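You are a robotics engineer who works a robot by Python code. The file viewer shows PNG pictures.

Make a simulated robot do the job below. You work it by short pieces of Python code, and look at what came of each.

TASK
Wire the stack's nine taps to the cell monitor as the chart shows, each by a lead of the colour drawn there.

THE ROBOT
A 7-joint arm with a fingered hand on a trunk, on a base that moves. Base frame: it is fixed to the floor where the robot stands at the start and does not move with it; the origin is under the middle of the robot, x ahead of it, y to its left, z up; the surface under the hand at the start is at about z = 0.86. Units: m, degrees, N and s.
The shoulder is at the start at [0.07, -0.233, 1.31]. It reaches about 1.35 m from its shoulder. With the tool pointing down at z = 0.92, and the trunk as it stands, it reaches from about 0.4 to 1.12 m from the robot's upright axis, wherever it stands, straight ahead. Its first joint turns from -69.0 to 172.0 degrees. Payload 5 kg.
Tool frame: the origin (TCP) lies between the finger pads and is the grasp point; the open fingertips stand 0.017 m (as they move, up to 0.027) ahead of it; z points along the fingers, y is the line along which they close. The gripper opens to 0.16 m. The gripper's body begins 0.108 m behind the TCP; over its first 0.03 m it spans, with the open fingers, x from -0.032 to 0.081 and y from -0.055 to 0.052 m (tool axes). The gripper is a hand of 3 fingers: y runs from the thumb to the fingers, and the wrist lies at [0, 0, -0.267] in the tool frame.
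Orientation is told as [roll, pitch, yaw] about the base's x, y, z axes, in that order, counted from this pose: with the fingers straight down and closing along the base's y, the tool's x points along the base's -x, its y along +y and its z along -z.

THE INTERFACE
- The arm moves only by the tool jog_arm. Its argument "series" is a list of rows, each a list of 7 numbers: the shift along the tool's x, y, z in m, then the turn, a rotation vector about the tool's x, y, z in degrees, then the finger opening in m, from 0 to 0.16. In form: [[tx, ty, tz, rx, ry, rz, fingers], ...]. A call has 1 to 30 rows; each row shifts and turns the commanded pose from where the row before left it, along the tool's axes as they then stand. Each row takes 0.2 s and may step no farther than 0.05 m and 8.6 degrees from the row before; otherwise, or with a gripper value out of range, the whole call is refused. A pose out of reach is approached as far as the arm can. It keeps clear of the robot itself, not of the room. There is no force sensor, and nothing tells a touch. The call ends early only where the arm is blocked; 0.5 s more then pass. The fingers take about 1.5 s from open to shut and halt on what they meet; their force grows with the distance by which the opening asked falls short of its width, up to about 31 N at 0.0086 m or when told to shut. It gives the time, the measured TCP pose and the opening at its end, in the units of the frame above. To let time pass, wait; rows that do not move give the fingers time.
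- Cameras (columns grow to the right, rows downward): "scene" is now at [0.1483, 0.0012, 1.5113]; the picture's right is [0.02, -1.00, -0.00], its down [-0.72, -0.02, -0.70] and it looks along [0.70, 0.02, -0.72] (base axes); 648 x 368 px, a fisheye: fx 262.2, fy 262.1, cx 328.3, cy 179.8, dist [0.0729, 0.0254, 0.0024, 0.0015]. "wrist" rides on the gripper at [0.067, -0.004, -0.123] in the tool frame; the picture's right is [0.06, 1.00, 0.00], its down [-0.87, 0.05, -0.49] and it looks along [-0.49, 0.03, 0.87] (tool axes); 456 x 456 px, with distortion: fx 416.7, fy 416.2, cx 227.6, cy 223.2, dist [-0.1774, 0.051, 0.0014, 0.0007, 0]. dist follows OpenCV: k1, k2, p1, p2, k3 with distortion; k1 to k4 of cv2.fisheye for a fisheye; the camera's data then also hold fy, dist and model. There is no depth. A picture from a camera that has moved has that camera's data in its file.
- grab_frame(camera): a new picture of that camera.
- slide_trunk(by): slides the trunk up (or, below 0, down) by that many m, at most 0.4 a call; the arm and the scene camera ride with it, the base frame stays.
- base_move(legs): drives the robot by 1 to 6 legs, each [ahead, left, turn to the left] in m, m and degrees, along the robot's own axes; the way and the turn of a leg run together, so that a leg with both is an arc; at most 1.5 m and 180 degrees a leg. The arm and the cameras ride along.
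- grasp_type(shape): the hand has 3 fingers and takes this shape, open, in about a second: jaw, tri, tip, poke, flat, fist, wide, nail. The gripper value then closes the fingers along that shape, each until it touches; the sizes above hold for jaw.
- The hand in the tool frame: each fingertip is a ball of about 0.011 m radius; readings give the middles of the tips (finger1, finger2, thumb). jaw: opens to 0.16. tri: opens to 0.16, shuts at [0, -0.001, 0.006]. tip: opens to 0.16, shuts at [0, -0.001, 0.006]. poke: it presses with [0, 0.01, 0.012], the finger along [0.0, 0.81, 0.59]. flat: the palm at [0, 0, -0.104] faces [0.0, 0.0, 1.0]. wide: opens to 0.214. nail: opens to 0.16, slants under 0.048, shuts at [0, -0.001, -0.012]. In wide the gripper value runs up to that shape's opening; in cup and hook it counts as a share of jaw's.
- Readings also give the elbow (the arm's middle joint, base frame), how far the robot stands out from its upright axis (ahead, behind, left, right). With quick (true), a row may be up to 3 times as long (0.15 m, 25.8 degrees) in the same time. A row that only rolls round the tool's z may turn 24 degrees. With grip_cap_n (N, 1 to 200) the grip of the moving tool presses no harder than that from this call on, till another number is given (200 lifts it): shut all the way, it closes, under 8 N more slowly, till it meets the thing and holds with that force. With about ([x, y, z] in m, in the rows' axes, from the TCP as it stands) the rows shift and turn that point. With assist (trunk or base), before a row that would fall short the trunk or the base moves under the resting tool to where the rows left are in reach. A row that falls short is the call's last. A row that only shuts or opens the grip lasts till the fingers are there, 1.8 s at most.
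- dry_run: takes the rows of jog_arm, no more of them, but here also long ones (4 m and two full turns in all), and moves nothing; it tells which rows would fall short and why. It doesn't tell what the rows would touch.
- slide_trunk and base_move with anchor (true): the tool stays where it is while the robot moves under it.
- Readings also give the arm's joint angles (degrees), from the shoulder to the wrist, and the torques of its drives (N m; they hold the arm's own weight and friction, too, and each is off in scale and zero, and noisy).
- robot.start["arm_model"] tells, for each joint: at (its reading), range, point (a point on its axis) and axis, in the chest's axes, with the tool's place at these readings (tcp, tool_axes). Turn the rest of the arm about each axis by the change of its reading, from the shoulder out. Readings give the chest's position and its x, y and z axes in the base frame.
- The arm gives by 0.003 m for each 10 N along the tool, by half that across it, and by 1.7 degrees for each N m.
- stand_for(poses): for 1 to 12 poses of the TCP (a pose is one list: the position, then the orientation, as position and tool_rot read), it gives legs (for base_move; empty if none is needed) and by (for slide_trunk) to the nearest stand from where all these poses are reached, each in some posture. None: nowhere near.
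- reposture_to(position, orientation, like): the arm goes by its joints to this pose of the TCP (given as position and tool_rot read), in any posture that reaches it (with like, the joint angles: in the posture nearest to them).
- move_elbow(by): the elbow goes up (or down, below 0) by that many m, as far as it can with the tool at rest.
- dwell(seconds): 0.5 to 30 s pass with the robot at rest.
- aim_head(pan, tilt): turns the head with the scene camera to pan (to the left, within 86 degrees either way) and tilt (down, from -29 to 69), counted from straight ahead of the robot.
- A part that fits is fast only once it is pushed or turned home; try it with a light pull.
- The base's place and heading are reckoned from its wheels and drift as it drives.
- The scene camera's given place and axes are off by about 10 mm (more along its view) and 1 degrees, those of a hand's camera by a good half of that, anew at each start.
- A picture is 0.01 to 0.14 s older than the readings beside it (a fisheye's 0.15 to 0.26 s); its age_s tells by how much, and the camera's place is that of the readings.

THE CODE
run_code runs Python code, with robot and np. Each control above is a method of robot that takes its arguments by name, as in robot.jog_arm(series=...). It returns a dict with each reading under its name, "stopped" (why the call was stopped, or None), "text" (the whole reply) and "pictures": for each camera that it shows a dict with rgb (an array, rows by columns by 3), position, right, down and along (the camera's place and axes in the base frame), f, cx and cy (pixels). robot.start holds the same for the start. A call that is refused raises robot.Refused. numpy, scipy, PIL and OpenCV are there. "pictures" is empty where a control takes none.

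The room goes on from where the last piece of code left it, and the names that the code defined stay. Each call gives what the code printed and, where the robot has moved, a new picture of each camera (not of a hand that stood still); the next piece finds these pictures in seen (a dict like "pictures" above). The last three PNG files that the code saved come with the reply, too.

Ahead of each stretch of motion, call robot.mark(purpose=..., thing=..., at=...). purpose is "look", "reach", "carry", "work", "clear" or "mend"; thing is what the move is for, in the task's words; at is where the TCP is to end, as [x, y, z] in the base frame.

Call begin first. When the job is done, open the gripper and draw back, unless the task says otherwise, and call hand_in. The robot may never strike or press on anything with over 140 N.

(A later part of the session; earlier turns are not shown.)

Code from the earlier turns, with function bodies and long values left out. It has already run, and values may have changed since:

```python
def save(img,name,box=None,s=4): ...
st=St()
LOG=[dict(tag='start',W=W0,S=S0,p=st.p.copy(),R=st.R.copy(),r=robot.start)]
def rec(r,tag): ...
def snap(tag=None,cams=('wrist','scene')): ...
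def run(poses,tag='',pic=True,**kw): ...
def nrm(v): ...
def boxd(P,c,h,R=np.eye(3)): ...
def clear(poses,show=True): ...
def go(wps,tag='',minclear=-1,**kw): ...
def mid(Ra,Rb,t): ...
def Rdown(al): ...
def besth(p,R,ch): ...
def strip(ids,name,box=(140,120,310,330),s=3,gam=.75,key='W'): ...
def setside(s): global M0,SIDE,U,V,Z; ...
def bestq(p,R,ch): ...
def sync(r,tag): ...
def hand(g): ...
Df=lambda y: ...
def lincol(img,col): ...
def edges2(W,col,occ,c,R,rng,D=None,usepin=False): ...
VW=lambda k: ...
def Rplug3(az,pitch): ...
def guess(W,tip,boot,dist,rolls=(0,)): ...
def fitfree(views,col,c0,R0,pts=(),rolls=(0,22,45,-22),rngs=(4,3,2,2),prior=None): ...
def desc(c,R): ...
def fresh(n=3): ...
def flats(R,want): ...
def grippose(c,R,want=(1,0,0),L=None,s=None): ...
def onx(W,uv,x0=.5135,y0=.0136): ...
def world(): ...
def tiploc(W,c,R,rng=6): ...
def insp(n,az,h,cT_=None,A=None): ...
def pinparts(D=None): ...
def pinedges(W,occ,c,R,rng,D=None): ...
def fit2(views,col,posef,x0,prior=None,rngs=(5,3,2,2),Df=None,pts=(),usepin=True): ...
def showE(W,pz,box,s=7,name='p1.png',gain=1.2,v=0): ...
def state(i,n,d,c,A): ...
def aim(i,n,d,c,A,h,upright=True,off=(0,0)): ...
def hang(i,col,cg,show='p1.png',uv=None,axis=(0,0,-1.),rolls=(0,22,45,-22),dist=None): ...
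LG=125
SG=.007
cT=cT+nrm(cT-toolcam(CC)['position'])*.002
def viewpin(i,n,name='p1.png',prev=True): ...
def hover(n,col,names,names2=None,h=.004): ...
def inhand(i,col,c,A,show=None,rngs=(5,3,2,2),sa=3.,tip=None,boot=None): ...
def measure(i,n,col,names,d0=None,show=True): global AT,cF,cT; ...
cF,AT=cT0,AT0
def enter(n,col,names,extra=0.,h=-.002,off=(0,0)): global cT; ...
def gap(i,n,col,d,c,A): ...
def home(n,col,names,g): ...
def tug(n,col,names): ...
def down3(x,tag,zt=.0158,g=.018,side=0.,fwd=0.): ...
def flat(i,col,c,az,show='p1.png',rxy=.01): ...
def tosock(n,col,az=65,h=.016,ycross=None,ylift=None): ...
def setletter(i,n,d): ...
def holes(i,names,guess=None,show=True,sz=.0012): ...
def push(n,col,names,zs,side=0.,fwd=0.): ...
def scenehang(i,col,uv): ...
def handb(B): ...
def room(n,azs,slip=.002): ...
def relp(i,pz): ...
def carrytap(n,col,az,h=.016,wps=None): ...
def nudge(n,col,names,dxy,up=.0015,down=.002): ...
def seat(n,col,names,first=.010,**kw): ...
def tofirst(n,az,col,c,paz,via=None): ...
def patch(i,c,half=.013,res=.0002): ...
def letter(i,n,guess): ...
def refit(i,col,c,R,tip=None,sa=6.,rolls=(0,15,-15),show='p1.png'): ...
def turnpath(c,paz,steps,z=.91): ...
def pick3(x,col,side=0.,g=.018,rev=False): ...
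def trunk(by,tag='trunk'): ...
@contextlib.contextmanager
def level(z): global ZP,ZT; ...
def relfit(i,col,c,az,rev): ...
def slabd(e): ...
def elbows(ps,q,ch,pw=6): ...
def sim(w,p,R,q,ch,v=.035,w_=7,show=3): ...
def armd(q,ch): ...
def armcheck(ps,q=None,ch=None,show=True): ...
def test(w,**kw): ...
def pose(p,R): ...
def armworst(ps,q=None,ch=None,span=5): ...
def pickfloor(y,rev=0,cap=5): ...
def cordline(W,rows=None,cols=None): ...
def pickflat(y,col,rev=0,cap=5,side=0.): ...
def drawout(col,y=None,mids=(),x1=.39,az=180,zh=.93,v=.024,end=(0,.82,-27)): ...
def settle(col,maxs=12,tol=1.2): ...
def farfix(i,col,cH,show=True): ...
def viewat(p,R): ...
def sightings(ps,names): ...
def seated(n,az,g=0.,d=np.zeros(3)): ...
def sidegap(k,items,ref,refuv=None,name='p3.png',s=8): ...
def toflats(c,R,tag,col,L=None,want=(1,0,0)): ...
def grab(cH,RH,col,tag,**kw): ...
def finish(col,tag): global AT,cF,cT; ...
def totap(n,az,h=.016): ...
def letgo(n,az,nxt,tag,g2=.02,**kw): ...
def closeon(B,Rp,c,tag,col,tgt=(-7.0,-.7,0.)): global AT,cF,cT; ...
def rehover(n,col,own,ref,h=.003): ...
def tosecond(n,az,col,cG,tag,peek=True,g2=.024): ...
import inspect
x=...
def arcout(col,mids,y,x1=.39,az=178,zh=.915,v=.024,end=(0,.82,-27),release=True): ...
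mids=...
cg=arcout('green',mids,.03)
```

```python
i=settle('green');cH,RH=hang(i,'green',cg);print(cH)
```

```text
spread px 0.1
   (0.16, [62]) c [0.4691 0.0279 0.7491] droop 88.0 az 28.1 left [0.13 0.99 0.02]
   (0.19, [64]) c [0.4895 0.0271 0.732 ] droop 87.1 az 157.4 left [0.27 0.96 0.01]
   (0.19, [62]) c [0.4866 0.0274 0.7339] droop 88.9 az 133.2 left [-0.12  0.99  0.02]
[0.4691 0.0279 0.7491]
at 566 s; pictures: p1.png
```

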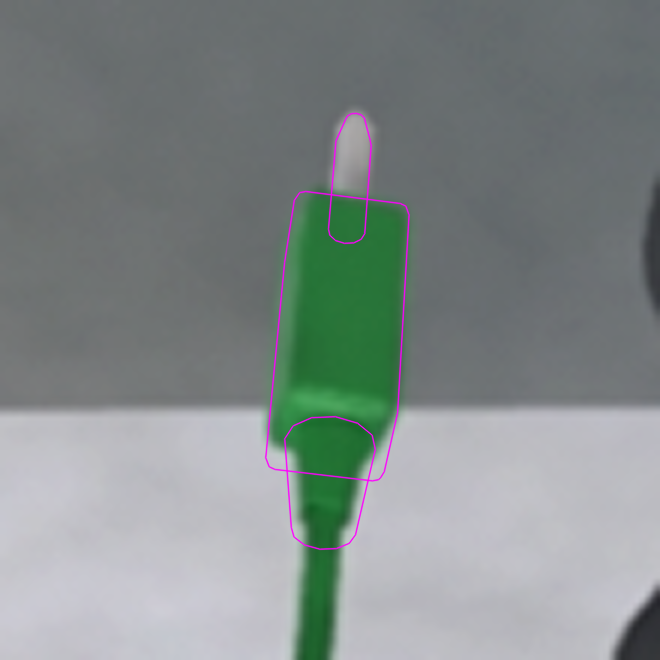

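```python
W,occ=VW(i)
out=[]
ray=nrm(cH-W['position']);d0=np.linalg.norm(cH-W['position'])
for dd in (.012,.025,.035):
    out+=fitfree([(W,occ)],'green',cH+ray*dd,RH,rolls=(-25,-12,0,12,25),rngs=(4,3,3,2,2))
out=sorted(out,key=lambda a:a[1])
for a in out[:10]: print(a[1:3],desc(a[3],flats(a[4],np.array([1.,0,0]))))
```

```text
(0.18, [64]) c [0.4893 0.0271 0.7321] droop 87.2 az 157.3 left [0.27 0.96 0.01]
(0.19, [64]) c [0.4883 0.0272 0.733 ] droop 87.3 az 156.0 left [0.25 0.97 0.01]
(0.19, [64]) c [0.4885 0.0272 0.7328] droop 87.2 az 156.2 left [0.26 0.97 0.01]
(0.19, [64]) c [0.4885 0.0272 0.7328] droop 87.2 az 156.5 left [0.26 0.97 0.01]
(0.19, [64]) c [0.4893 0.0271 0.7321] droop 87.1 az 157.2 left [0.26 0.96 0.01]
(0.19, [64]) c [0.4886 0.0272 0.7327] droop 87.2 az 156.8 left [0.26 0.97 0.01]
(0.19, [64]) c [0.4894 0.0271 0.7321] droop 87.1 az 157.5 left [0.27 0.96 0.01]
(0.2, [64]) c [0.4882 0.0272 0.7331] droop 87.3 az 156.1 left [0.26 0.97 0.01]
(0.2, [64]) c [0.4883 0.0272 0.733 ] droop 87.3 az 156.2 left [0.26 0.97 0.01]
(0.2, [64]) c [0.4885 0.0272 0.7328] droop 87.2 az 156.6 left [0.26 0.97 0.01]
at 566 s; pictures: none, as the robot has not moved
```

```python
cH,RH=out[2][3],flats(out[2][4],np.array([1.,0,0]))
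st.q0=-6
robot.mark(purpose="reach",thing="the green plug hanging at the edge",at=list(grippose(cH,RH)[0]))
c1,R1,B=grab(cH,RH,'green','g2a')
```

```text
rows 10 clear: {'table': (np.float64(-0.7), 9, 2)}
Traceback (most recent call last):
  File "code267", line 4, in <module>
    c1,R1,B=grab(cH,RH,'green','g2a')
            ~~~~^^^^^^^^^^^^^^^^^^^^^
  File "code236", line 13, in grab
    c1,R1,B=toflats(cH,RH,tag+'at',col,**kw);m=(B[0]+B[2])/2
            ~~~~~~~^^^^^^^^^^^^^^^^^^^^^^^^^
  File "code236", line 5, in toflats
    b=clear(ps);assert b.get('table',[1])[0]>.002;t=drytxt(ps);assert 'every row' in t,t
                       ^^^^^^^^^^^^^^^^^^^^^^^^^^
AssertionError
at 566 s; pictures: none, as the robot has not moved
```

```python
print(LG,SG)
p,Rh,Rp=grippose(cH,RH);print(p,Rh.round(2),Rp.round(2))
H=hand(.036);P=H[:,:3]@Rh.T+p;c,h,Rb=world()['table'];d=boxd(P,c,h,Rb)-H[:,3]
for k in np.argsort(d)[:6]: print(H[k].round(3),P[k].round(3),d[k].round(4))
```

```text
125 0.007
[0.4907 0.0223 0.7477] [[-0.62  0.58  0.53]
 [ 0.64  0.76 -0.09]
 [-0.45  0.28 -0.84]] [[-0.04  0.26  0.97]
 [ 0.02  0.97 -0.25]
 [-1.    0.01 -0.05]]
[-0.015  0.051 -0.058  0.013  2.   ] [0.499 0.056 0.818] -0.0001
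[-0.015  0.052 -0.05   0.013  2.   ] [0.504 0.057 0.812] 0.0007
[-0.015  0.052 -0.05   0.012  2.   ] [0.504 0.057 0.812] 0.0017
[-0.015  0.049 -0.066  0.013  2.   ] [0.494 0.056 0.824] 0.0035
[-0.015  0.052 -0.045  0.012  2.   ] [0.507 0.056 0.807] 0.0052
[-0.015  0.047 -0.074  0.013  2.   ] [0.489 0.055 0.83 ] 0.0087
at 566 s; pictures: none, as the robot has not moved
```

```python
def Rhang(roll,tilt=0.):
    a=np.array([np.sin(np.radians(tilt)),0,-np.cos(np.radians(tilt))]);t=np.array([np.cos(np.radians(roll)),-np.sin(np.radians(roll)),0]);t=nrm(t-a*(a@t));return np.array([a,np.cross(t,a),t]).T
for ro in (0,5,8,11,15):
    o=[]
    for tl in (-2,0,3):
        p,Rh,Rp=grippose(cH,Rhang(ro,tl));o.append([round(clear([(p+Rp[:,1]*.002,Rh,g)],False)['table'][0]*1e3,1) for g in (.036,.028)])
    print(ro,o)
```

```text
0 [[np.float64(6.5), np.float64(7.7)], [np.float64(8.6), np.float64(9.8)], [np.float64(12.0), np.float64(13.2)]]
5 [[np.float64(4.3), np.float64(5.6)], [np.float64(6.1), np.float64(7.5)], [np.float64(9.3), np.float64(10.7)]]
8 [[np.float64(3.2), np.float64(4.5)], [np.float64(4.8), np.float64(6.2)], [np.float64(7.8), np.float64(9.2)]]
11 [[np.float64(2.1), np.float64(3.4)], [np.float64(3.5), np.float64(5.0)], [np.float64(6.3), np.float64(7.8)]]
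15 [[np.float64(0.1), np.float64(1.5)], [np.float64(2.1), np.float64(3.5)], [np.float64(4.4), np.float64(6.0)]]
at 566 s; pictures: none, as the robot has not moved
```

```python
c1,R1,B=grab(cH,Rhang(9,1.5),'green','g2a')
```

```text
rows 9 clear: {'table': (np.float64(5.7), 8, 2)}
t 568.3 pos [0.4925, 0.0244, 0.7483] rot [20.5, -30.6, -41.5] open 0.0354 stop None q [71.1, 22.8, -126.2, 110.4, -50.7, -67.2, 116.8]
  idx 241 err mm [ 2.1065 -0.325   0.3333] deg [-0.116   0.3006 -0.1752]
two (0.28, [63, 138]) c [0.4862 0.0272 0.7329] droop 87.9 az 155.6 left [0.27 0.96 0.01]
one (0.18, [142]) c [0.4846 0.0279 0.7341] droop 88.8 az 160.2 left [0.29 0.96 0.  ]
[[-10.3, 31.3, 5.4], [-2.1, -27.5, 3.1]]
shift [-1.2 -2.6 -4.2]
t 570.5 pos [0.4875, 0.0248, 0.7496] rot [20.5, -30.6, -41.5] open 0.0003 stop None q [70.9, 23.1, -126.0, 110.9, -51.2, -67.6, 117.1]
  idx 242 err mm [1.8884 1.3385 0.3278] deg [-0.116   0.3006 -0.1752]
[[0.0147, 0.0133, 0.0086], [-0.015, -0.0002, 0.0018], [0.0004, -0.0092, 0.0027]]
in hand 0.2 [72] [10.7 -0.9  9.7] axis [ 0.413 -0.448  0.792] turn [ 5.   2.4 -0.8] tip [ 22.4 -13.6  32.2] balls [[-5.6, 13.6, 1.3], [-6.1, -13.7, 0.7]]
at 571 s; pictures: scene, wrist, p2.png, p1.png
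```

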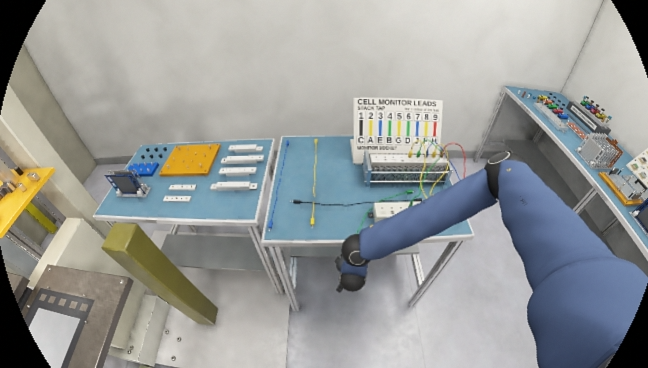

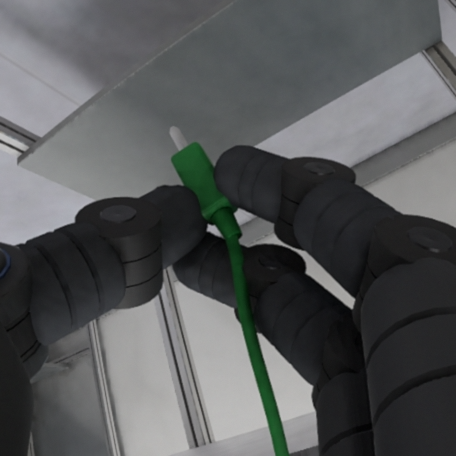

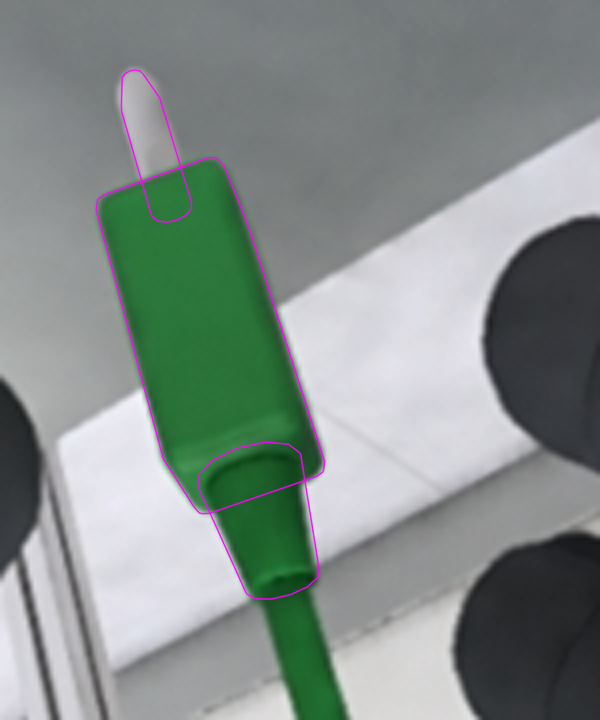

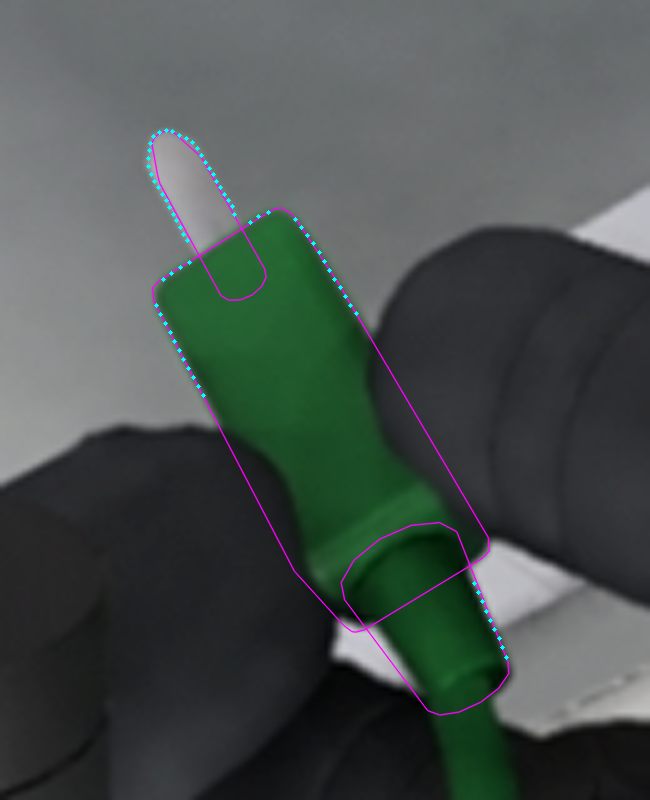

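```python
st.q0=-5.9
room('B',[65,71])
tosock('B','green',az=65,ylift=.05)
```

```text
65 {'panel': [7, 4, 2], 'D': [13, 13, 13]}
71 {'panel': [7, 4, 2], 'D': [18, 19, 19]}
rows 31 clear: {'mon': (np.float64(35.1), 30, 3), 'table': (np.float64(18.7), 0, 2), 'pD': (np.float64(33.4), 30, 3)}
t 578.5 pos [0.6465, -0.1249, 0.9653] rot [29.5, -24.4, 29.1] open 0.0004 stop None q [88.8, 53.6, -115.9, 97.7, -33.7, 19.0, 11.6]
  idx 244 err mm [1.6149 0.4357 0.9633] deg [-0.0096  0.0143 -0.034 ]
Traceback (most recent call last):
  File "code271", line 3, in <module>
    tosock('B','green',az=65,ylift=.05)
    ~~~~~~^^^^^^^^^^^^^^^^^^^^^^^^^^^^^
  File "code122", line 6, in tosock
    overlay(cam(i),[],'p1.png',None,2,pts=[PT[k] for k in 'ABCDEFGHJ']);save(LOG[i]['S']['rgb'],'p2.png',(270,120,490,300),4)
    ~~~~~~~^^^^^^^^^^^^^^^^^^^^^^^^^^^^^^^^^^^^^^^^^^^^^^^^^^^^^^^^^^^^
  File "code13", line 26, in overlay
    u=m(proj(W,P)[0]);cv2.drawMarker(im,tuple(int(round(a)) for a in u),(0,255,255),cv2.MARKER_CROSS,14,1)
                      ~~~~~~~~~~~~~~^^^^^^^^^^^^^^^^^^^^^^^^^^^^^^^^^^^^^^^^^^^^^^^^^^^^^^^^^^^^^^^^^^^^^^
cv2.error: OpenCV(4.12.0) :-1: error: (-5:Bad argument) in function 'drawMarker'
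> Overload resolution failed:
>  - Can't parse 'position'. Sequence item with index 0 has a wrong type
>  - Can't parse 'position'. Sequence item with index 0 has a wrong type
at 580 s; pictures: scene, wrist
```

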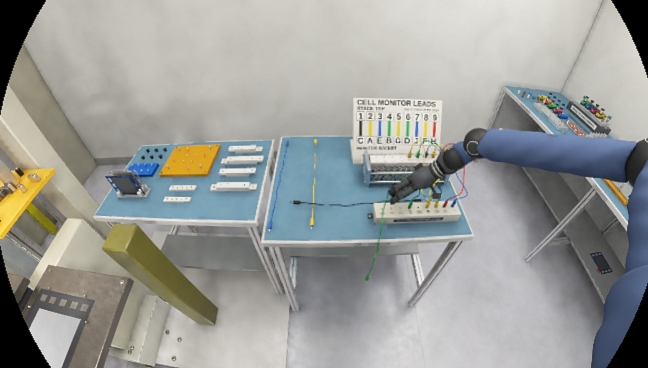

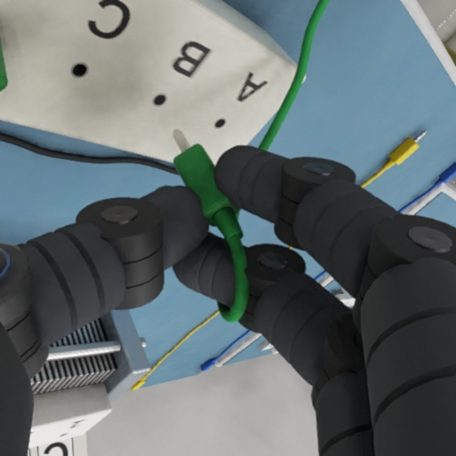

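```python
src=inspect.getsource(tosock).replace("pts=[PT[k] for k in 'ABCDEFGHJ']","pts=[PT[k] for k in 'ABCDEFGHJ' if abs(PT[k][1]-PT[n][1])<.08]")
exec(src)
src=inspect.getsource(carrytap).replace("pts=[PT[k] for k in '123456789']","pts=[PT[k] for k in '123456789' if abs(PT[k][1]-PT[n][1])<.08]")
exec(src)
hover('B','green','ABC')
```

```text
A [219.7 122.9] area 60 contrast 159
   B [159.3  99.6] area 93 contrast 148
   C [79.3 69.8] area 141 contrast 157
  offset mm [0.23 0.82 0.  ] res [[0.0, -0.2], [0.1, -0.1], [-0.1, 0.2]]
in hand 0.18 [67] [10.5 -0.2  9.1] axis [ 0.381 -0.431  0.818] turn [-0.4 -2.6  0.1] tip [ 21.3 -12.4  32.3] balls [[-4.7, 13.2, 1.5], [-5.2, -14.1, 0.7]]
tip-hole mm [ 1.1  1.  17.4] tilt deg [0.9 2.3]
rows 3 clear: {'mon': (np.float64(21.9), 2, 3), 'pD': (np.float64(25.5), 2, 3)}
t 581.3 pos [0.6475, -0.1248, 0.9497] rot [28.1, -22.3, 29.8] open 0.0004 stop None q [88.6, 52.1, -116.4, 96.6, -35.2, 18.1, 11.9]
  idx 245 err mm [ 3.0228 -0.112  -1.2725] deg [0.1534 0.2889 0.1038]
   A [235.6 151.5] area 244 contrast 103
   B [174.1 123.2] area 103 contrast 131
   C [91.6 92.5] area 147 contrast 142
  offset mm [-0.01  1.03 -0.75] res [[0.3, -5.2], [0.1, -0.0], [-0.3, 0.8]]
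in hand 0.16 [69] [10.1 -0.2  9.9] axis [ 0.407 -0.439  0.801] turn [0.3 1.9 0.2] tip [ 21.7 -12.6  32.7] balls [[-5.1, 13.3, 0.6], [-5.8, -13.9, -0.1]]
tip-hole mm [ 0.7 -0.6  3.1] tilt deg [-1.1 -1.4]
at 582 s; pictures: scene, wrist, p1.png
```

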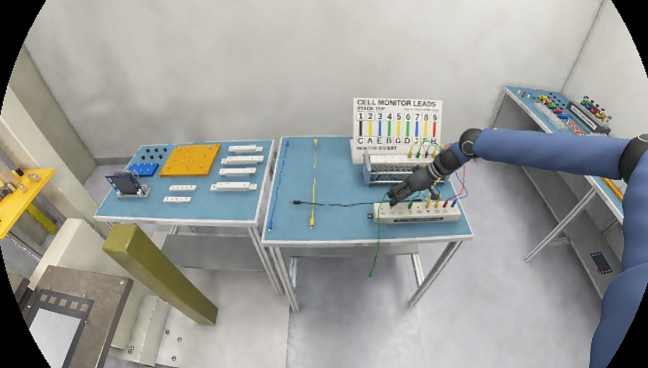

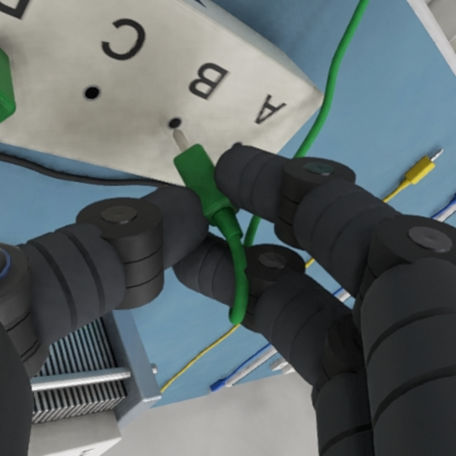

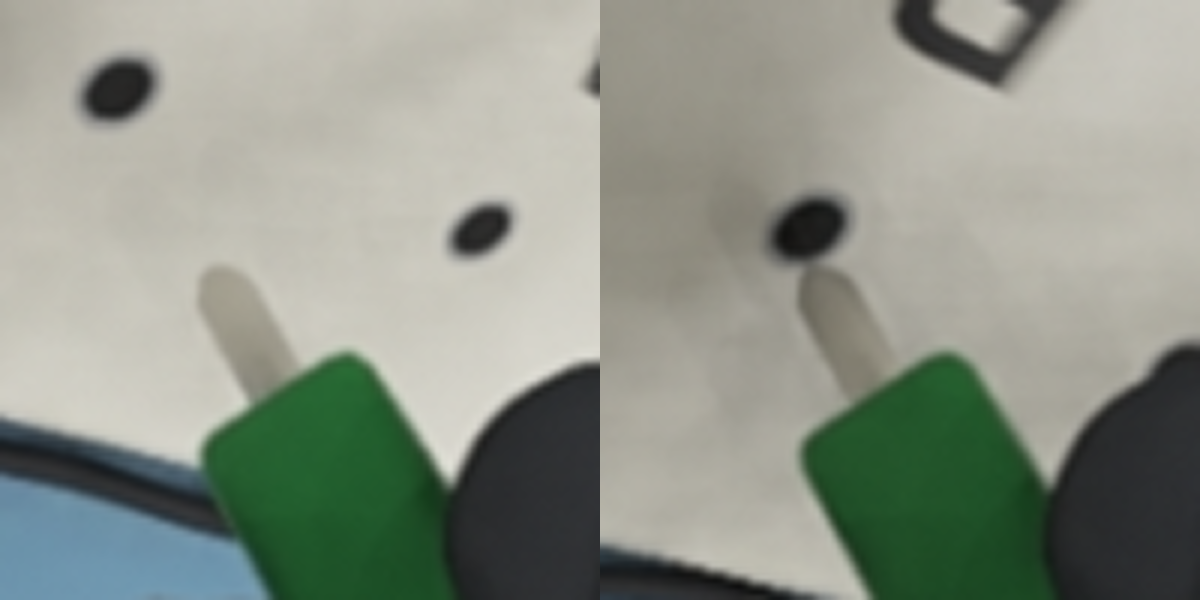

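```python
i=len(LOG)-1;d=measure(i,'B','green','BC',st.d);e=state(i,'B',d,cT,AT)[0];print(e,st.d)
if np.hypot(e[0],e[1])<.0018: enter('B','green','C')
```

```text
B [174.1 123.2] area 103 contrast 131
   C [91.6 92.5] area 147 contrast 142
  offset mm [-0.31  0.79 -0.46] res [[0.4, -0.3], [-0.2, 0.3]]
in hand 0.14 [70] [10.1 -0.2 10. ] axis [ 0.41  -0.44   0.799] turn [0.  0.2 0. ] tip [ 21.7 -12.6  32.6] balls [[-5.1, 13.3, 0.5], [-5.8, -13.9, -0.2]]
tip-hole mm [ 1.  -0.4  2.8] tilt deg [-1.2 -1.6]
[ 0.001  -0.0004  0.0028] [-0.0003  0.0008 -0.0005]
tip-hole mm [ 1.  -0.4  2.8] tilt deg [-1.2 -1.6]
move [-1.   0.4 -4.8]
t 583.0 pos [0.6451, -0.1237, 0.947] rot [27.9, -22.3, 29.9] open 0.0005 stop None q [88.1, 51.9, -116.4, 96.5, -35.0, 17.9, 11.7]
  idx 246 err mm [1.5929 0.5854 0.8135] deg [-0.0072  0.197   0.1276]
   C [ 91.7 104.3] area 141 contrast 134
  offset mm [-0.47  1.01  0.  ] res [[-0.0, -0.0]]
in hand 0.16 [68] [10.8 -0.4  9.5] axis [ 0.373 -0.431  0.822] turn [-0.2 -2.5 -0.5] tip [ 21.4 -12.6  32.8] balls [[-5.2, 13.2, 1.7], [-5.7, -14.1, 0.9]]
[[0.0147, 0.0133, 0.0086], [-0.0146, 0.0006, 0.0022], [0.0004, -0.0092, 0.0027]] [46.8, 2.54, 11.16, 0.07, 2.74, 0.27, 0.24]
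at 583 s; pictures: scene, wrist, p1.png
```

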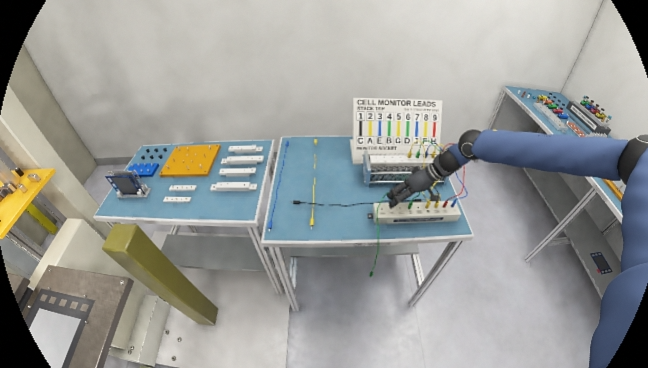

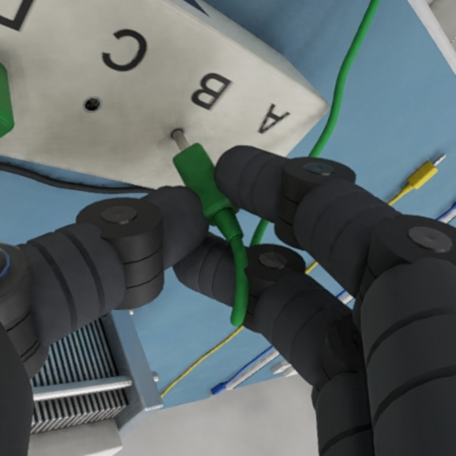

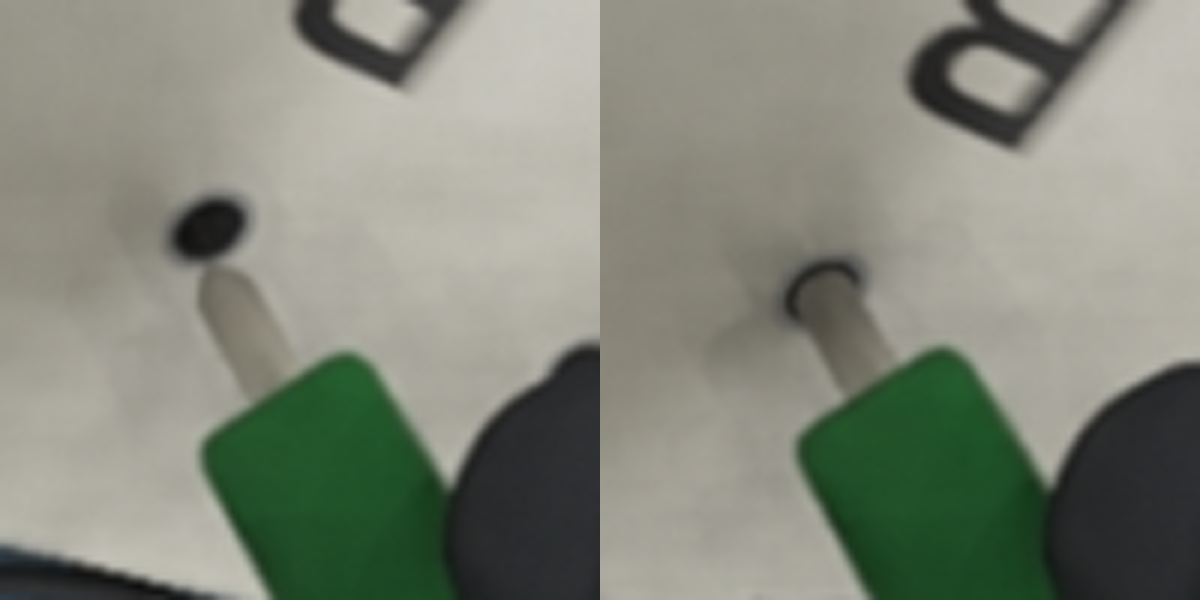

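```python
g=seat('B','green','C',first=.011);print(g)
```

```text
t 584.1 pos [0.6457, -0.1255, 0.9386] rot [28.0, -22.3, 29.7] open 0.0012 stop None q [87.4, 51.7, -116.3, 95.8, -34.7, 18.1, 11.4]
  idx 247 err mm [ 2.1929 -1.2146  3.4135] deg [ 0.0734  0.2429 -0.0343]
[[0.0147, 0.0133, 0.0086], [-0.0146, 0.0006, 0.0022], [0.0002, -0.0089, 0.0032]] [40.75, 1.81, 9.16, -0.18, 2.01, -0.43, 0.2]
gap mm 7.3 tilt [-0.7 -0.2] lat [-0.1 -0.2] 0.13 [35] 15
t 585.1 pos [0.6468, -0.1249, 0.9297] rot [28.0, -22.4, 29.8] open 0.002 stop None q [86.5, 51.3, -116.2, 94.8, -34.2, 18.3, 10.7]
  idx 248 err mm [ 3.2929 -0.6146  8.1876] deg [0.1228 0.1562 0.0659]
[[0.0153, 0.0152, 0.0076], [-0.015, 0.0011, 0.0022], [0.0, -0.0061, 0.002]] [31.51, 1.65, 2.7, 1.26, 0.59, -1.04, 0.2]
gap mm 0.8 tilt [ 0.3 -0.4] lat [-0.2 -0.1] 0.18 [35] 15
t 585.8 pos [0.6462, -0.1251, 0.9319] rot [27.8, -22.2, 29.8] open 0.0015 stop None q [87.3, 51.4, -117.1, 95.5, -33.8, 17.9, 11.3]
  idx 249 err mm [ 2.6929 -0.8146  0.7   ] deg [-0.137   0.2378 -0.0105]
[45.28, 1.37, 11.43, 6.16, 2.86, 0.85, 0.39]
gap mm 0.8 tilt [ 0.2 -0.4] lat [-0.2 -0.1] 0.15 [36] 15
0.0007890528616398227
at 586 s; pictures: scene, wrist, p2.png, p1.png
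```

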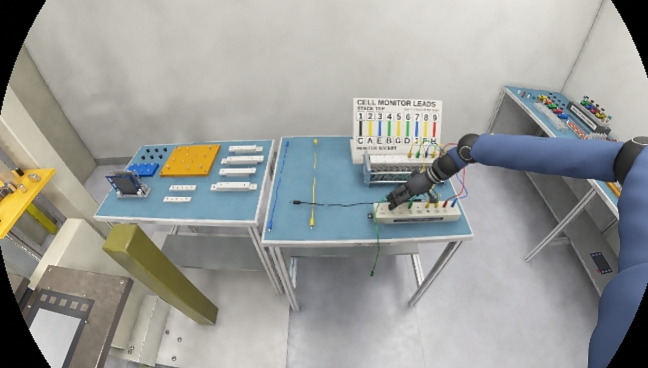

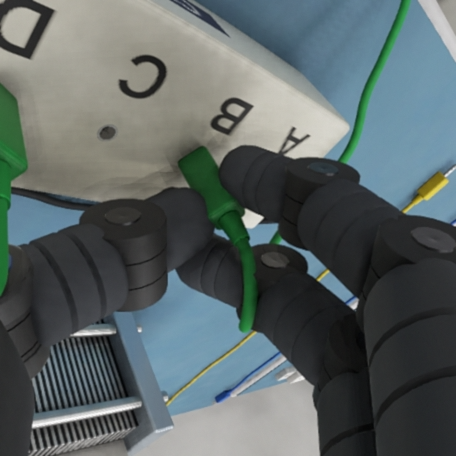

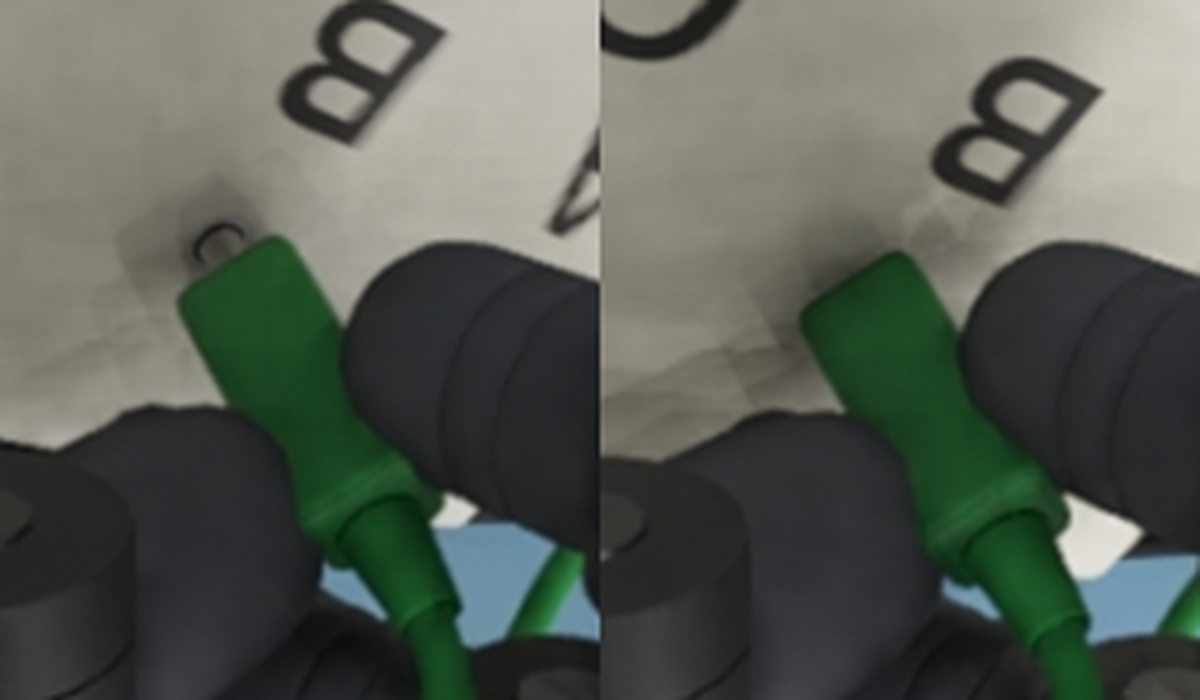

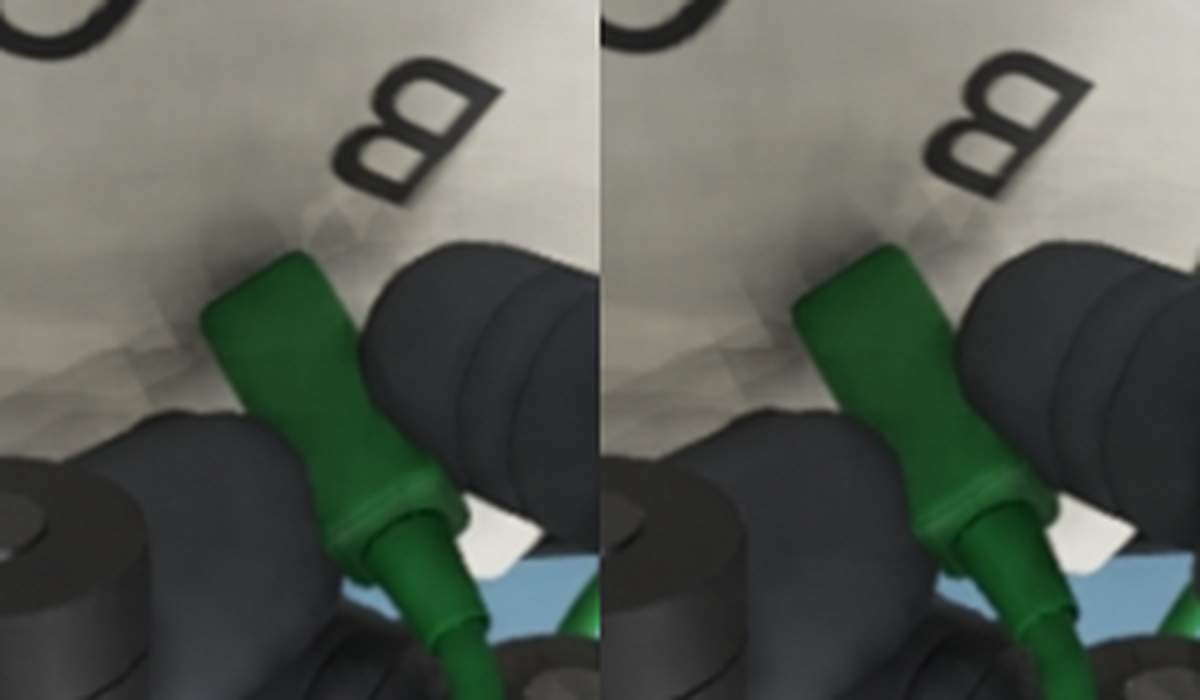

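```python
i=len(LOG)-1
cG=scenehang(i,'green',(372,274))+[.006,0,-.012]
cH,RH=tosecond('B',65,'green',cG,'g2b',peek=True)
sidegap(st.side,[('B','green'),('D','green')],'C')
```

```text
hanging plug near [[372. 273.]] [ 0.4966 -0.0758  0.6292]
t 587.8 pos [0.6311, -0.159, 0.9772] rot [27.8, -22.4, 29.7] open 0.024 stop None q [90.8, 56.2, -116.3, 99.2, -37.5, 19.2, 10.5]
  idx 250 err mm [ 2.6968  0.8153 -1.1355] deg [-0.0375  0.0643 -0.1105]
rows 15 clear: {'pD': (np.float64(19.9), 0, 3)}
t 590.0 pos [0.4481, -0.135, 0.8995] rot [22.2, -25.1, -3.6] open 0.0361 stop None q [77.4, 66.4, -120.0, 128.2, -19.8, -31.6, 33.7]
  idx 251 err mm [0.4797 2.1069 1.529 ] deg [-0.0937  0.2973 -0.0686]
t 592.1 pos [0.451, -0.0788, 0.6559] rot [19.5, -29.3, -32.0] open 0.0363 stop None q [52.8, 43.4, -120.2, 107.4, 8.5, -59.1, 41.5]
  idx 252 err mm [ 0.7575  1.0868 -1.4243] deg [ 0.0293  0.3586 -0.1765]
spread px 0.2
   (0.11, [97]) c [ 0.4823 -0.0738  0.6364] droop 85.6 az 326.9 left [ 0.2   0.98 -0.03]
   (0.18, [98]) c [ 0.4937 -0.0754  0.6291] droop 88.0 az 269.7 left [ 0.28  0.96 -0.03]
   (0.19, [98]) c [ 0.4937 -0.0754  0.6291] droop 88.0 az 269.6 left [ 0.28  0.96 -0.03]
ref off px [ 0.36 -0.08]
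B gap 0.33 az 67 [ 0.02 -0.2 ] [50] 0.41
D gap 0.30 az 61 [-0.01 -0.23] [43] 0.35
at 592 s; pictures: scene, wrist, p2.png, p1.png, p3.png
```

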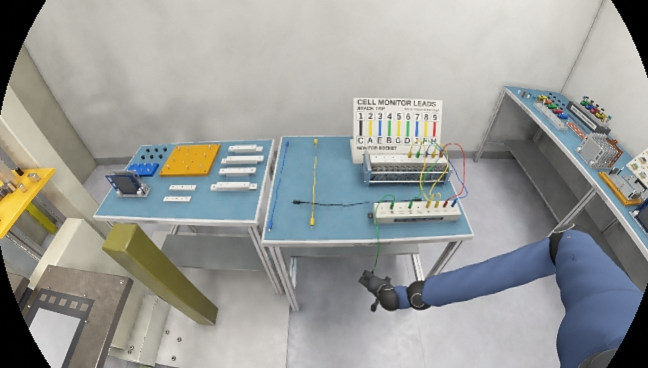

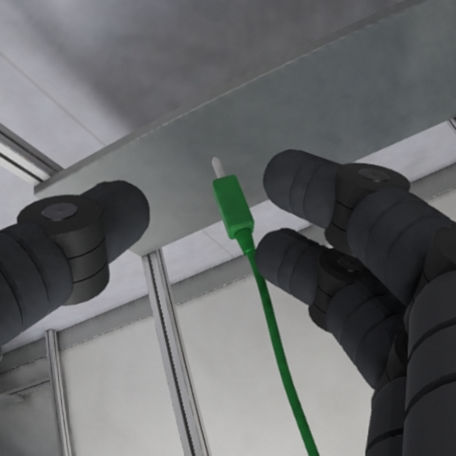

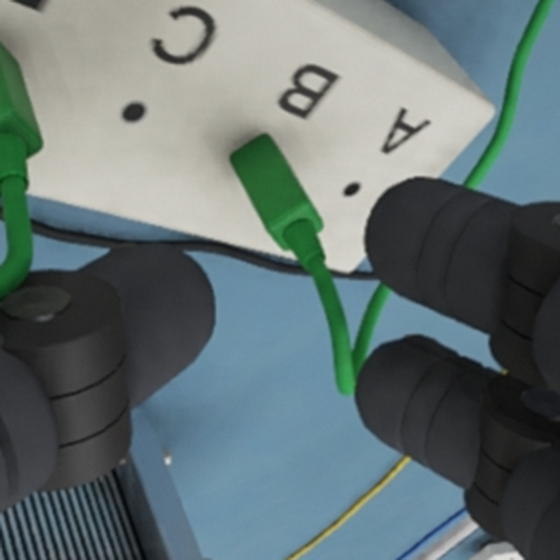

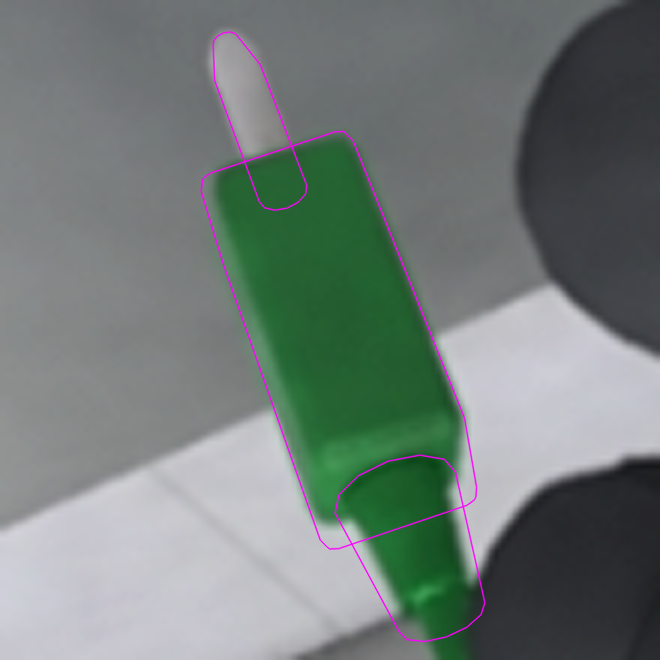

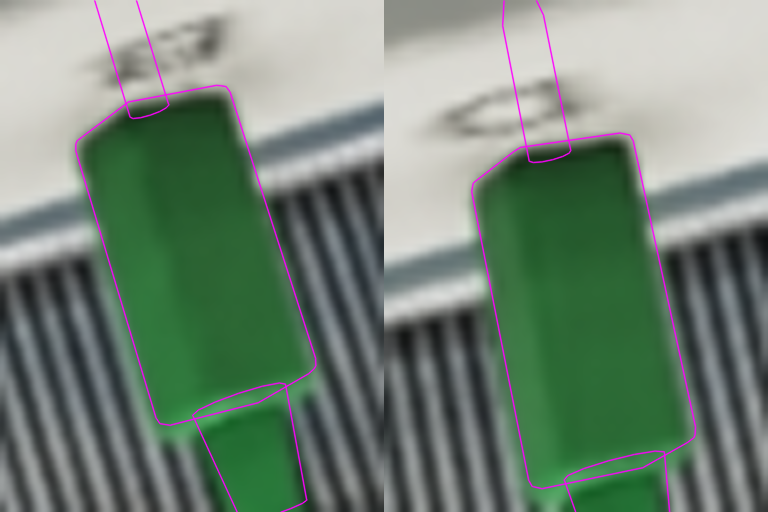

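```python
cH=np.array([0.4925,-0.0752,0.6299]);RH=Rhang(14,0)
st.q0=-6
robot.mark(purpose="reach",thing="the green lead's other plug, hanging at the edge",at=list(grippose(cH,RH)[0]))
c1,R1,B=grab(cH,RH,'green','g2b')
save(LOG[-1]['S']['rgb'],'p3.png',(330,170,430,300),7)
```

```text
rows 6 clear: {}
t 593.6 pos [0.4935, -0.0779, 0.6435] rot [19.5, -29.3, -45.9] open 0.0363 stop None q [45.9, 40.8, -105.9, 102.2, -5.1, -65.8, 55.4]
  idx 253 err mm [-1.0345 -0.0667 -1.5052] deg [ 0.1148  0.341  -0.0765]
two (0.16, [98, 123]) c [ 0.4973 -0.0759  0.6269] droop 87.9 az 247.7 left [ 0.3   0.95 -0.04]
one (0.14, [122]) c [ 0.4949 -0.0746  0.629 ] droop 87.5 az 279.4 left [ 0.33  0.94 -0.04]
[[-13.3, 29.5, -0.1], [-3.1, -29.5, -6.2]]
shift [ 0.8 -0.7  3.1]
t 595.7 pos [0.4973, -0.0788, 0.6452] rot [19.5, -29.3, -46.1] open 0.0011 stop None q [45.9, 40.9, -105.6, 101.9, -5.4, -65.5, 55.4]
  idx 254 err mm [0.0349 0.7822 0.9038] deg [ 0.1154  0.3408 -0.2765]
[[0.0146, 0.0156, 0.0069], [-0.0154, 0.0016, 0.0015], [0.0004, -0.0081, 0.0029]]
in hand 0.17 [68] [11.3  0.5 10.6] axis [ 0.354 -0.443  0.824] turn [ 2.7 -1.2 -2.2] tip [ 21.3 -12.1  34. ] balls [[-8.6, 13.3, 1.7], [-6.4, -14.5, 0.5]]
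at 597 s; pictures: scene, wrist, p2.png, p1.png, p3.png
```

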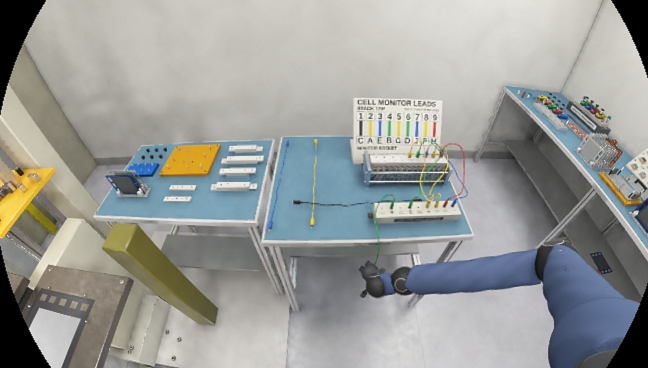

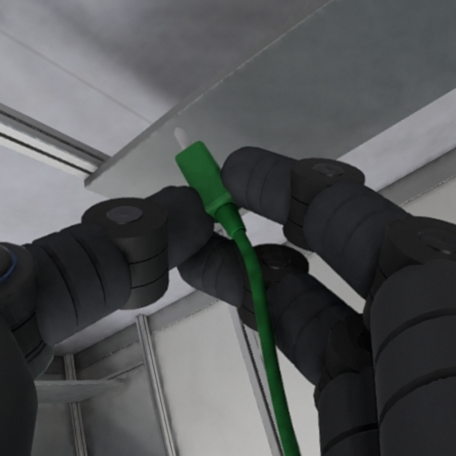

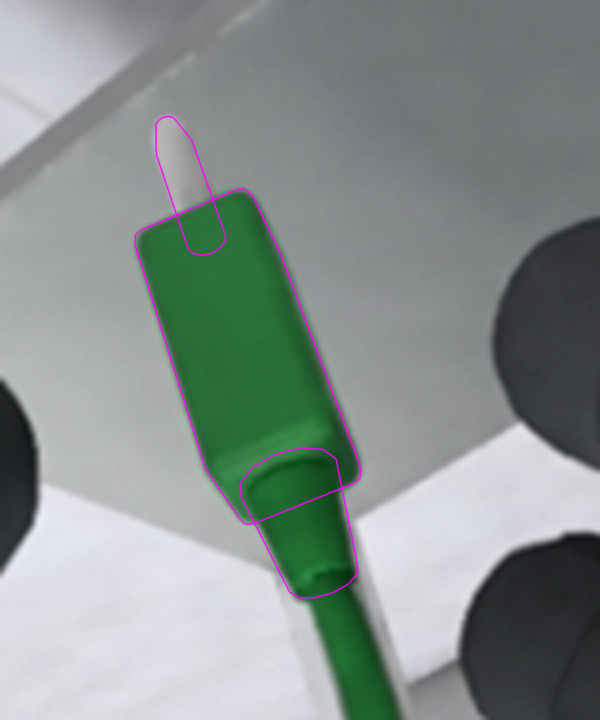

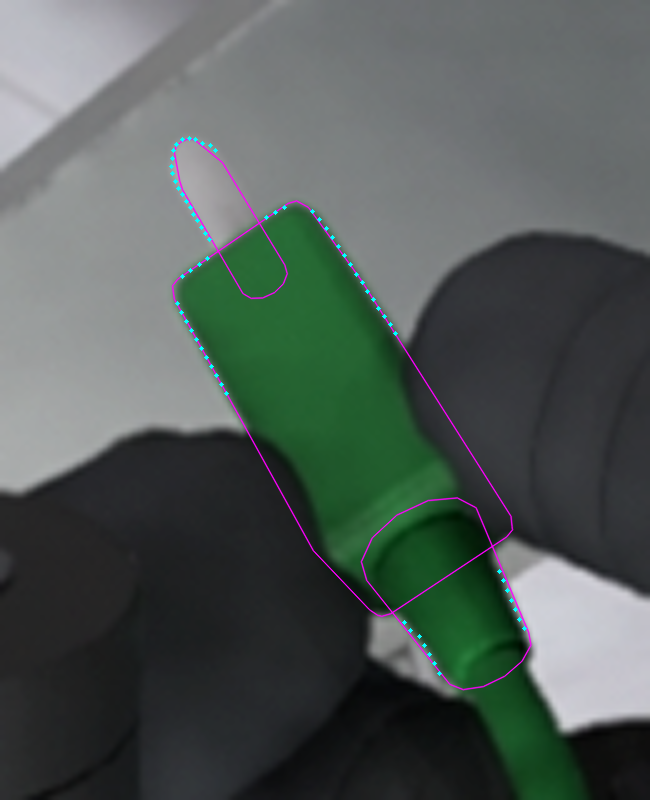

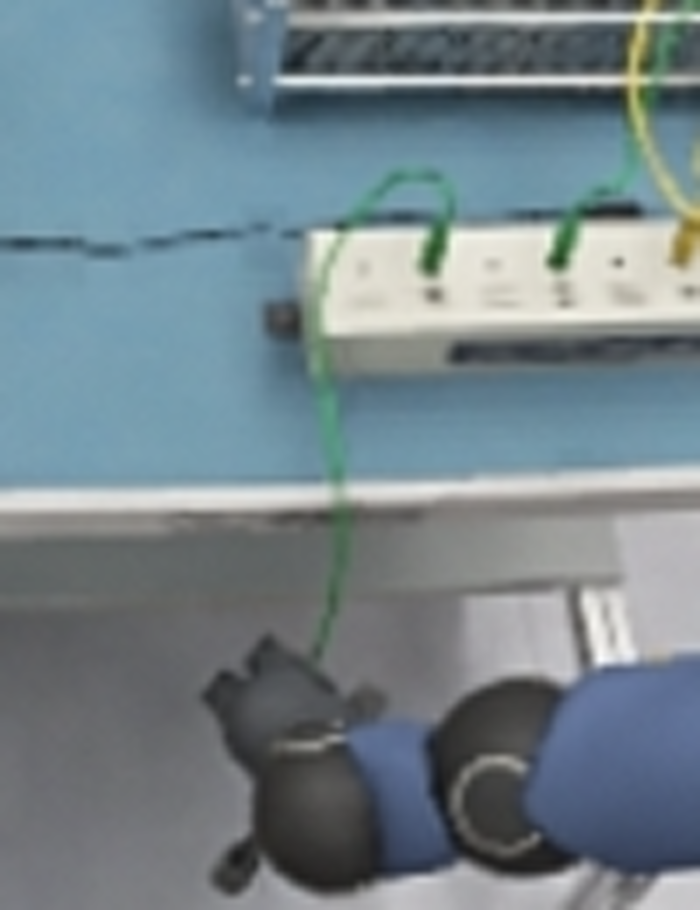

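```python
st.q0=-7.5
room('4',[285,292,298,305])
carrytap('4','green',294)
```

```text
285 {'panel': [7, 5, 2], '7': [74, 71, 68], '6': [40, 36, 33], '5': [7, 2, -1]}
292 {'panel': [7, 5, 2], '7': [73, 70, 68], '6': [38, 35, 33], '5': [5, 1, -1]}
298 {'panel': [7, 5, 2], '7': [71, 70, 69], '6': [37, 35, 34], '5': [3, 0, 1]}
305 {'panel': [7, 5, 2], '7': [70, 70, 70], '6': [35, 34, 35], '5': [1, 0, 2]}
rows 27 clear: {'strip': (np.float64(33.9), 26, 3), 'table': (np.float64(29.1), 4, 2), 'p5': (np.float64(23.1), 26, 3)}
t 604.6 pos [0.8551, -0.1886, 1.0305] rot [28.2, -20.9, -103.8] open 0.0015 stop None q [99.6, 22.4, -125.7, 79.6, -69.2, -19.5, 157.2]
  idx 255 err mm [2.0981 0.355  0.2522] deg [-0.1799  0.082  -0.1946]
at 605 s; pictures: scene, wrist, p1.png, p2.png
```

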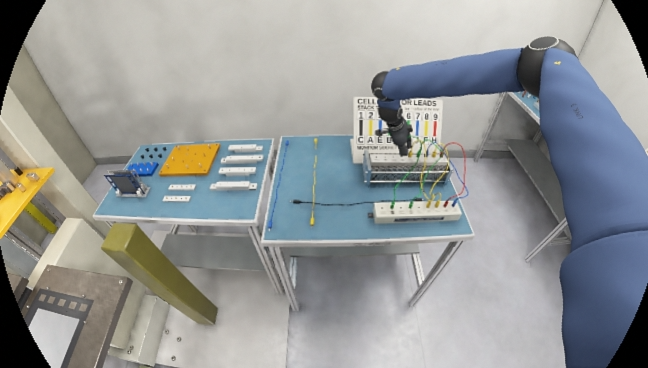

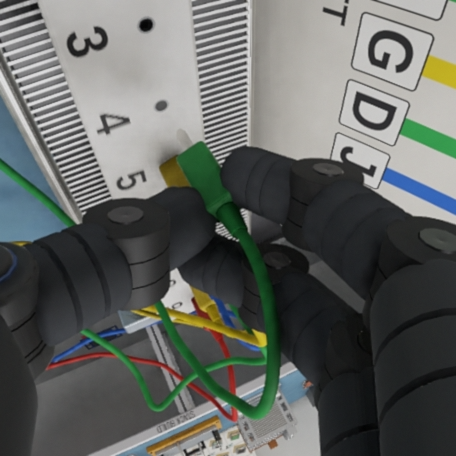

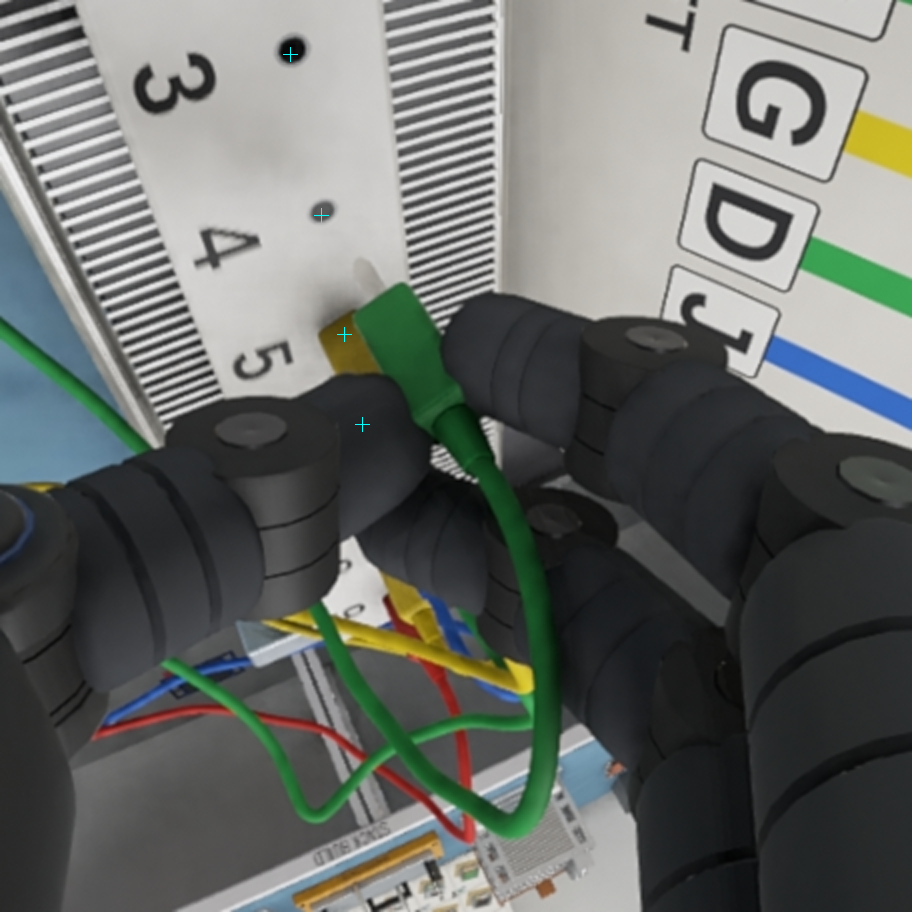

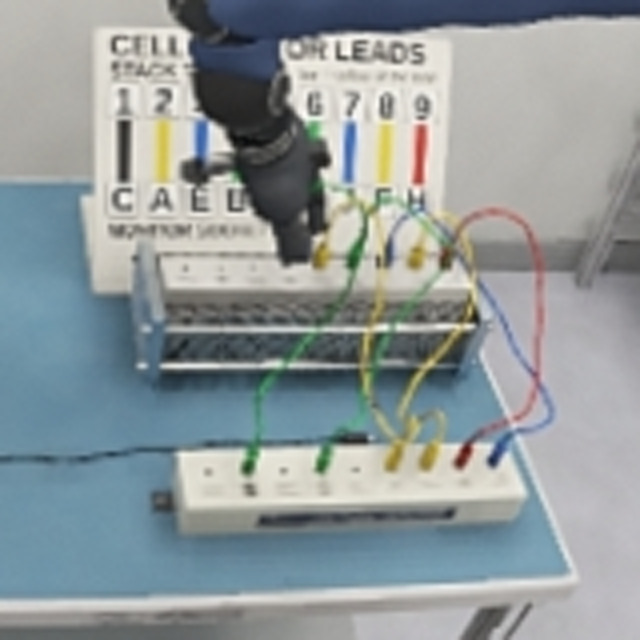

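```python
hover('4','green','34')
```

```text
3 [145.7  24.7] area 141 contrast 183
   4 [160.8 105.3] area 97 contrast 120
  offset mm [ 0.41  0.58 -0.15] res [[0.1, -0.1], [-0.1, 0.1]]
in hand 0.18 [69] [10.9  0.9 12. ] axis [ 0.336 -0.434  0.836] turn [-0.1 -1.3 -0. ] tip [ 20.4 -11.4  35.7] balls [[-9.3, 12.9, 0.7], [-7.9, -14.4, -0.4]]
tip-hole mm [ 1.9 -1.9 15.2] tilt deg [ 0.4 -1.4]
rows 3 clear: {'stack': (np.float64(32.8), 2, 3), 'strip': (np.float64(22.8), 2, 3), 'p6': (np.float64(38.4), 2, 2), 'p5': (np.float64(13.1), 2, 2)}
t 606.1 pos [0.8538, -0.1873, 1.0175] rot [27.5, -19.7, -103.5] open 0.0015 stop None q [96.6, 24.2, -121.3, 78.9, -70.0, -21.8, 155.1]
  idx 256 err mm [ 2.37    0.8275 -1.5556] deg [-0.2468  0.0388 -0.1346]
   3 [159.8  42.5] area 153 contrast 179
   4 [174.3 125.3] area 111 contrast 114
  offset mm [-0.    1.23 -0.14] res [[0.1, -0.1], [-0.1, 0.1]]
in hand 0.21 [76] [11.1  1.1 10.7] axis [ 0.357 -0.441  0.823] turn [0.1 1.5 0.2] tip [ 21.3 -11.4  34.1] balls [[-8.3, 12.9, 1.3], [-7.0, -14.4, 0.2]]
tip-hole mm [0.4 0.7 3.5] tilt deg [-0.3  1.5]
at 606 s; pictures: scene, wrist, p1.png
```

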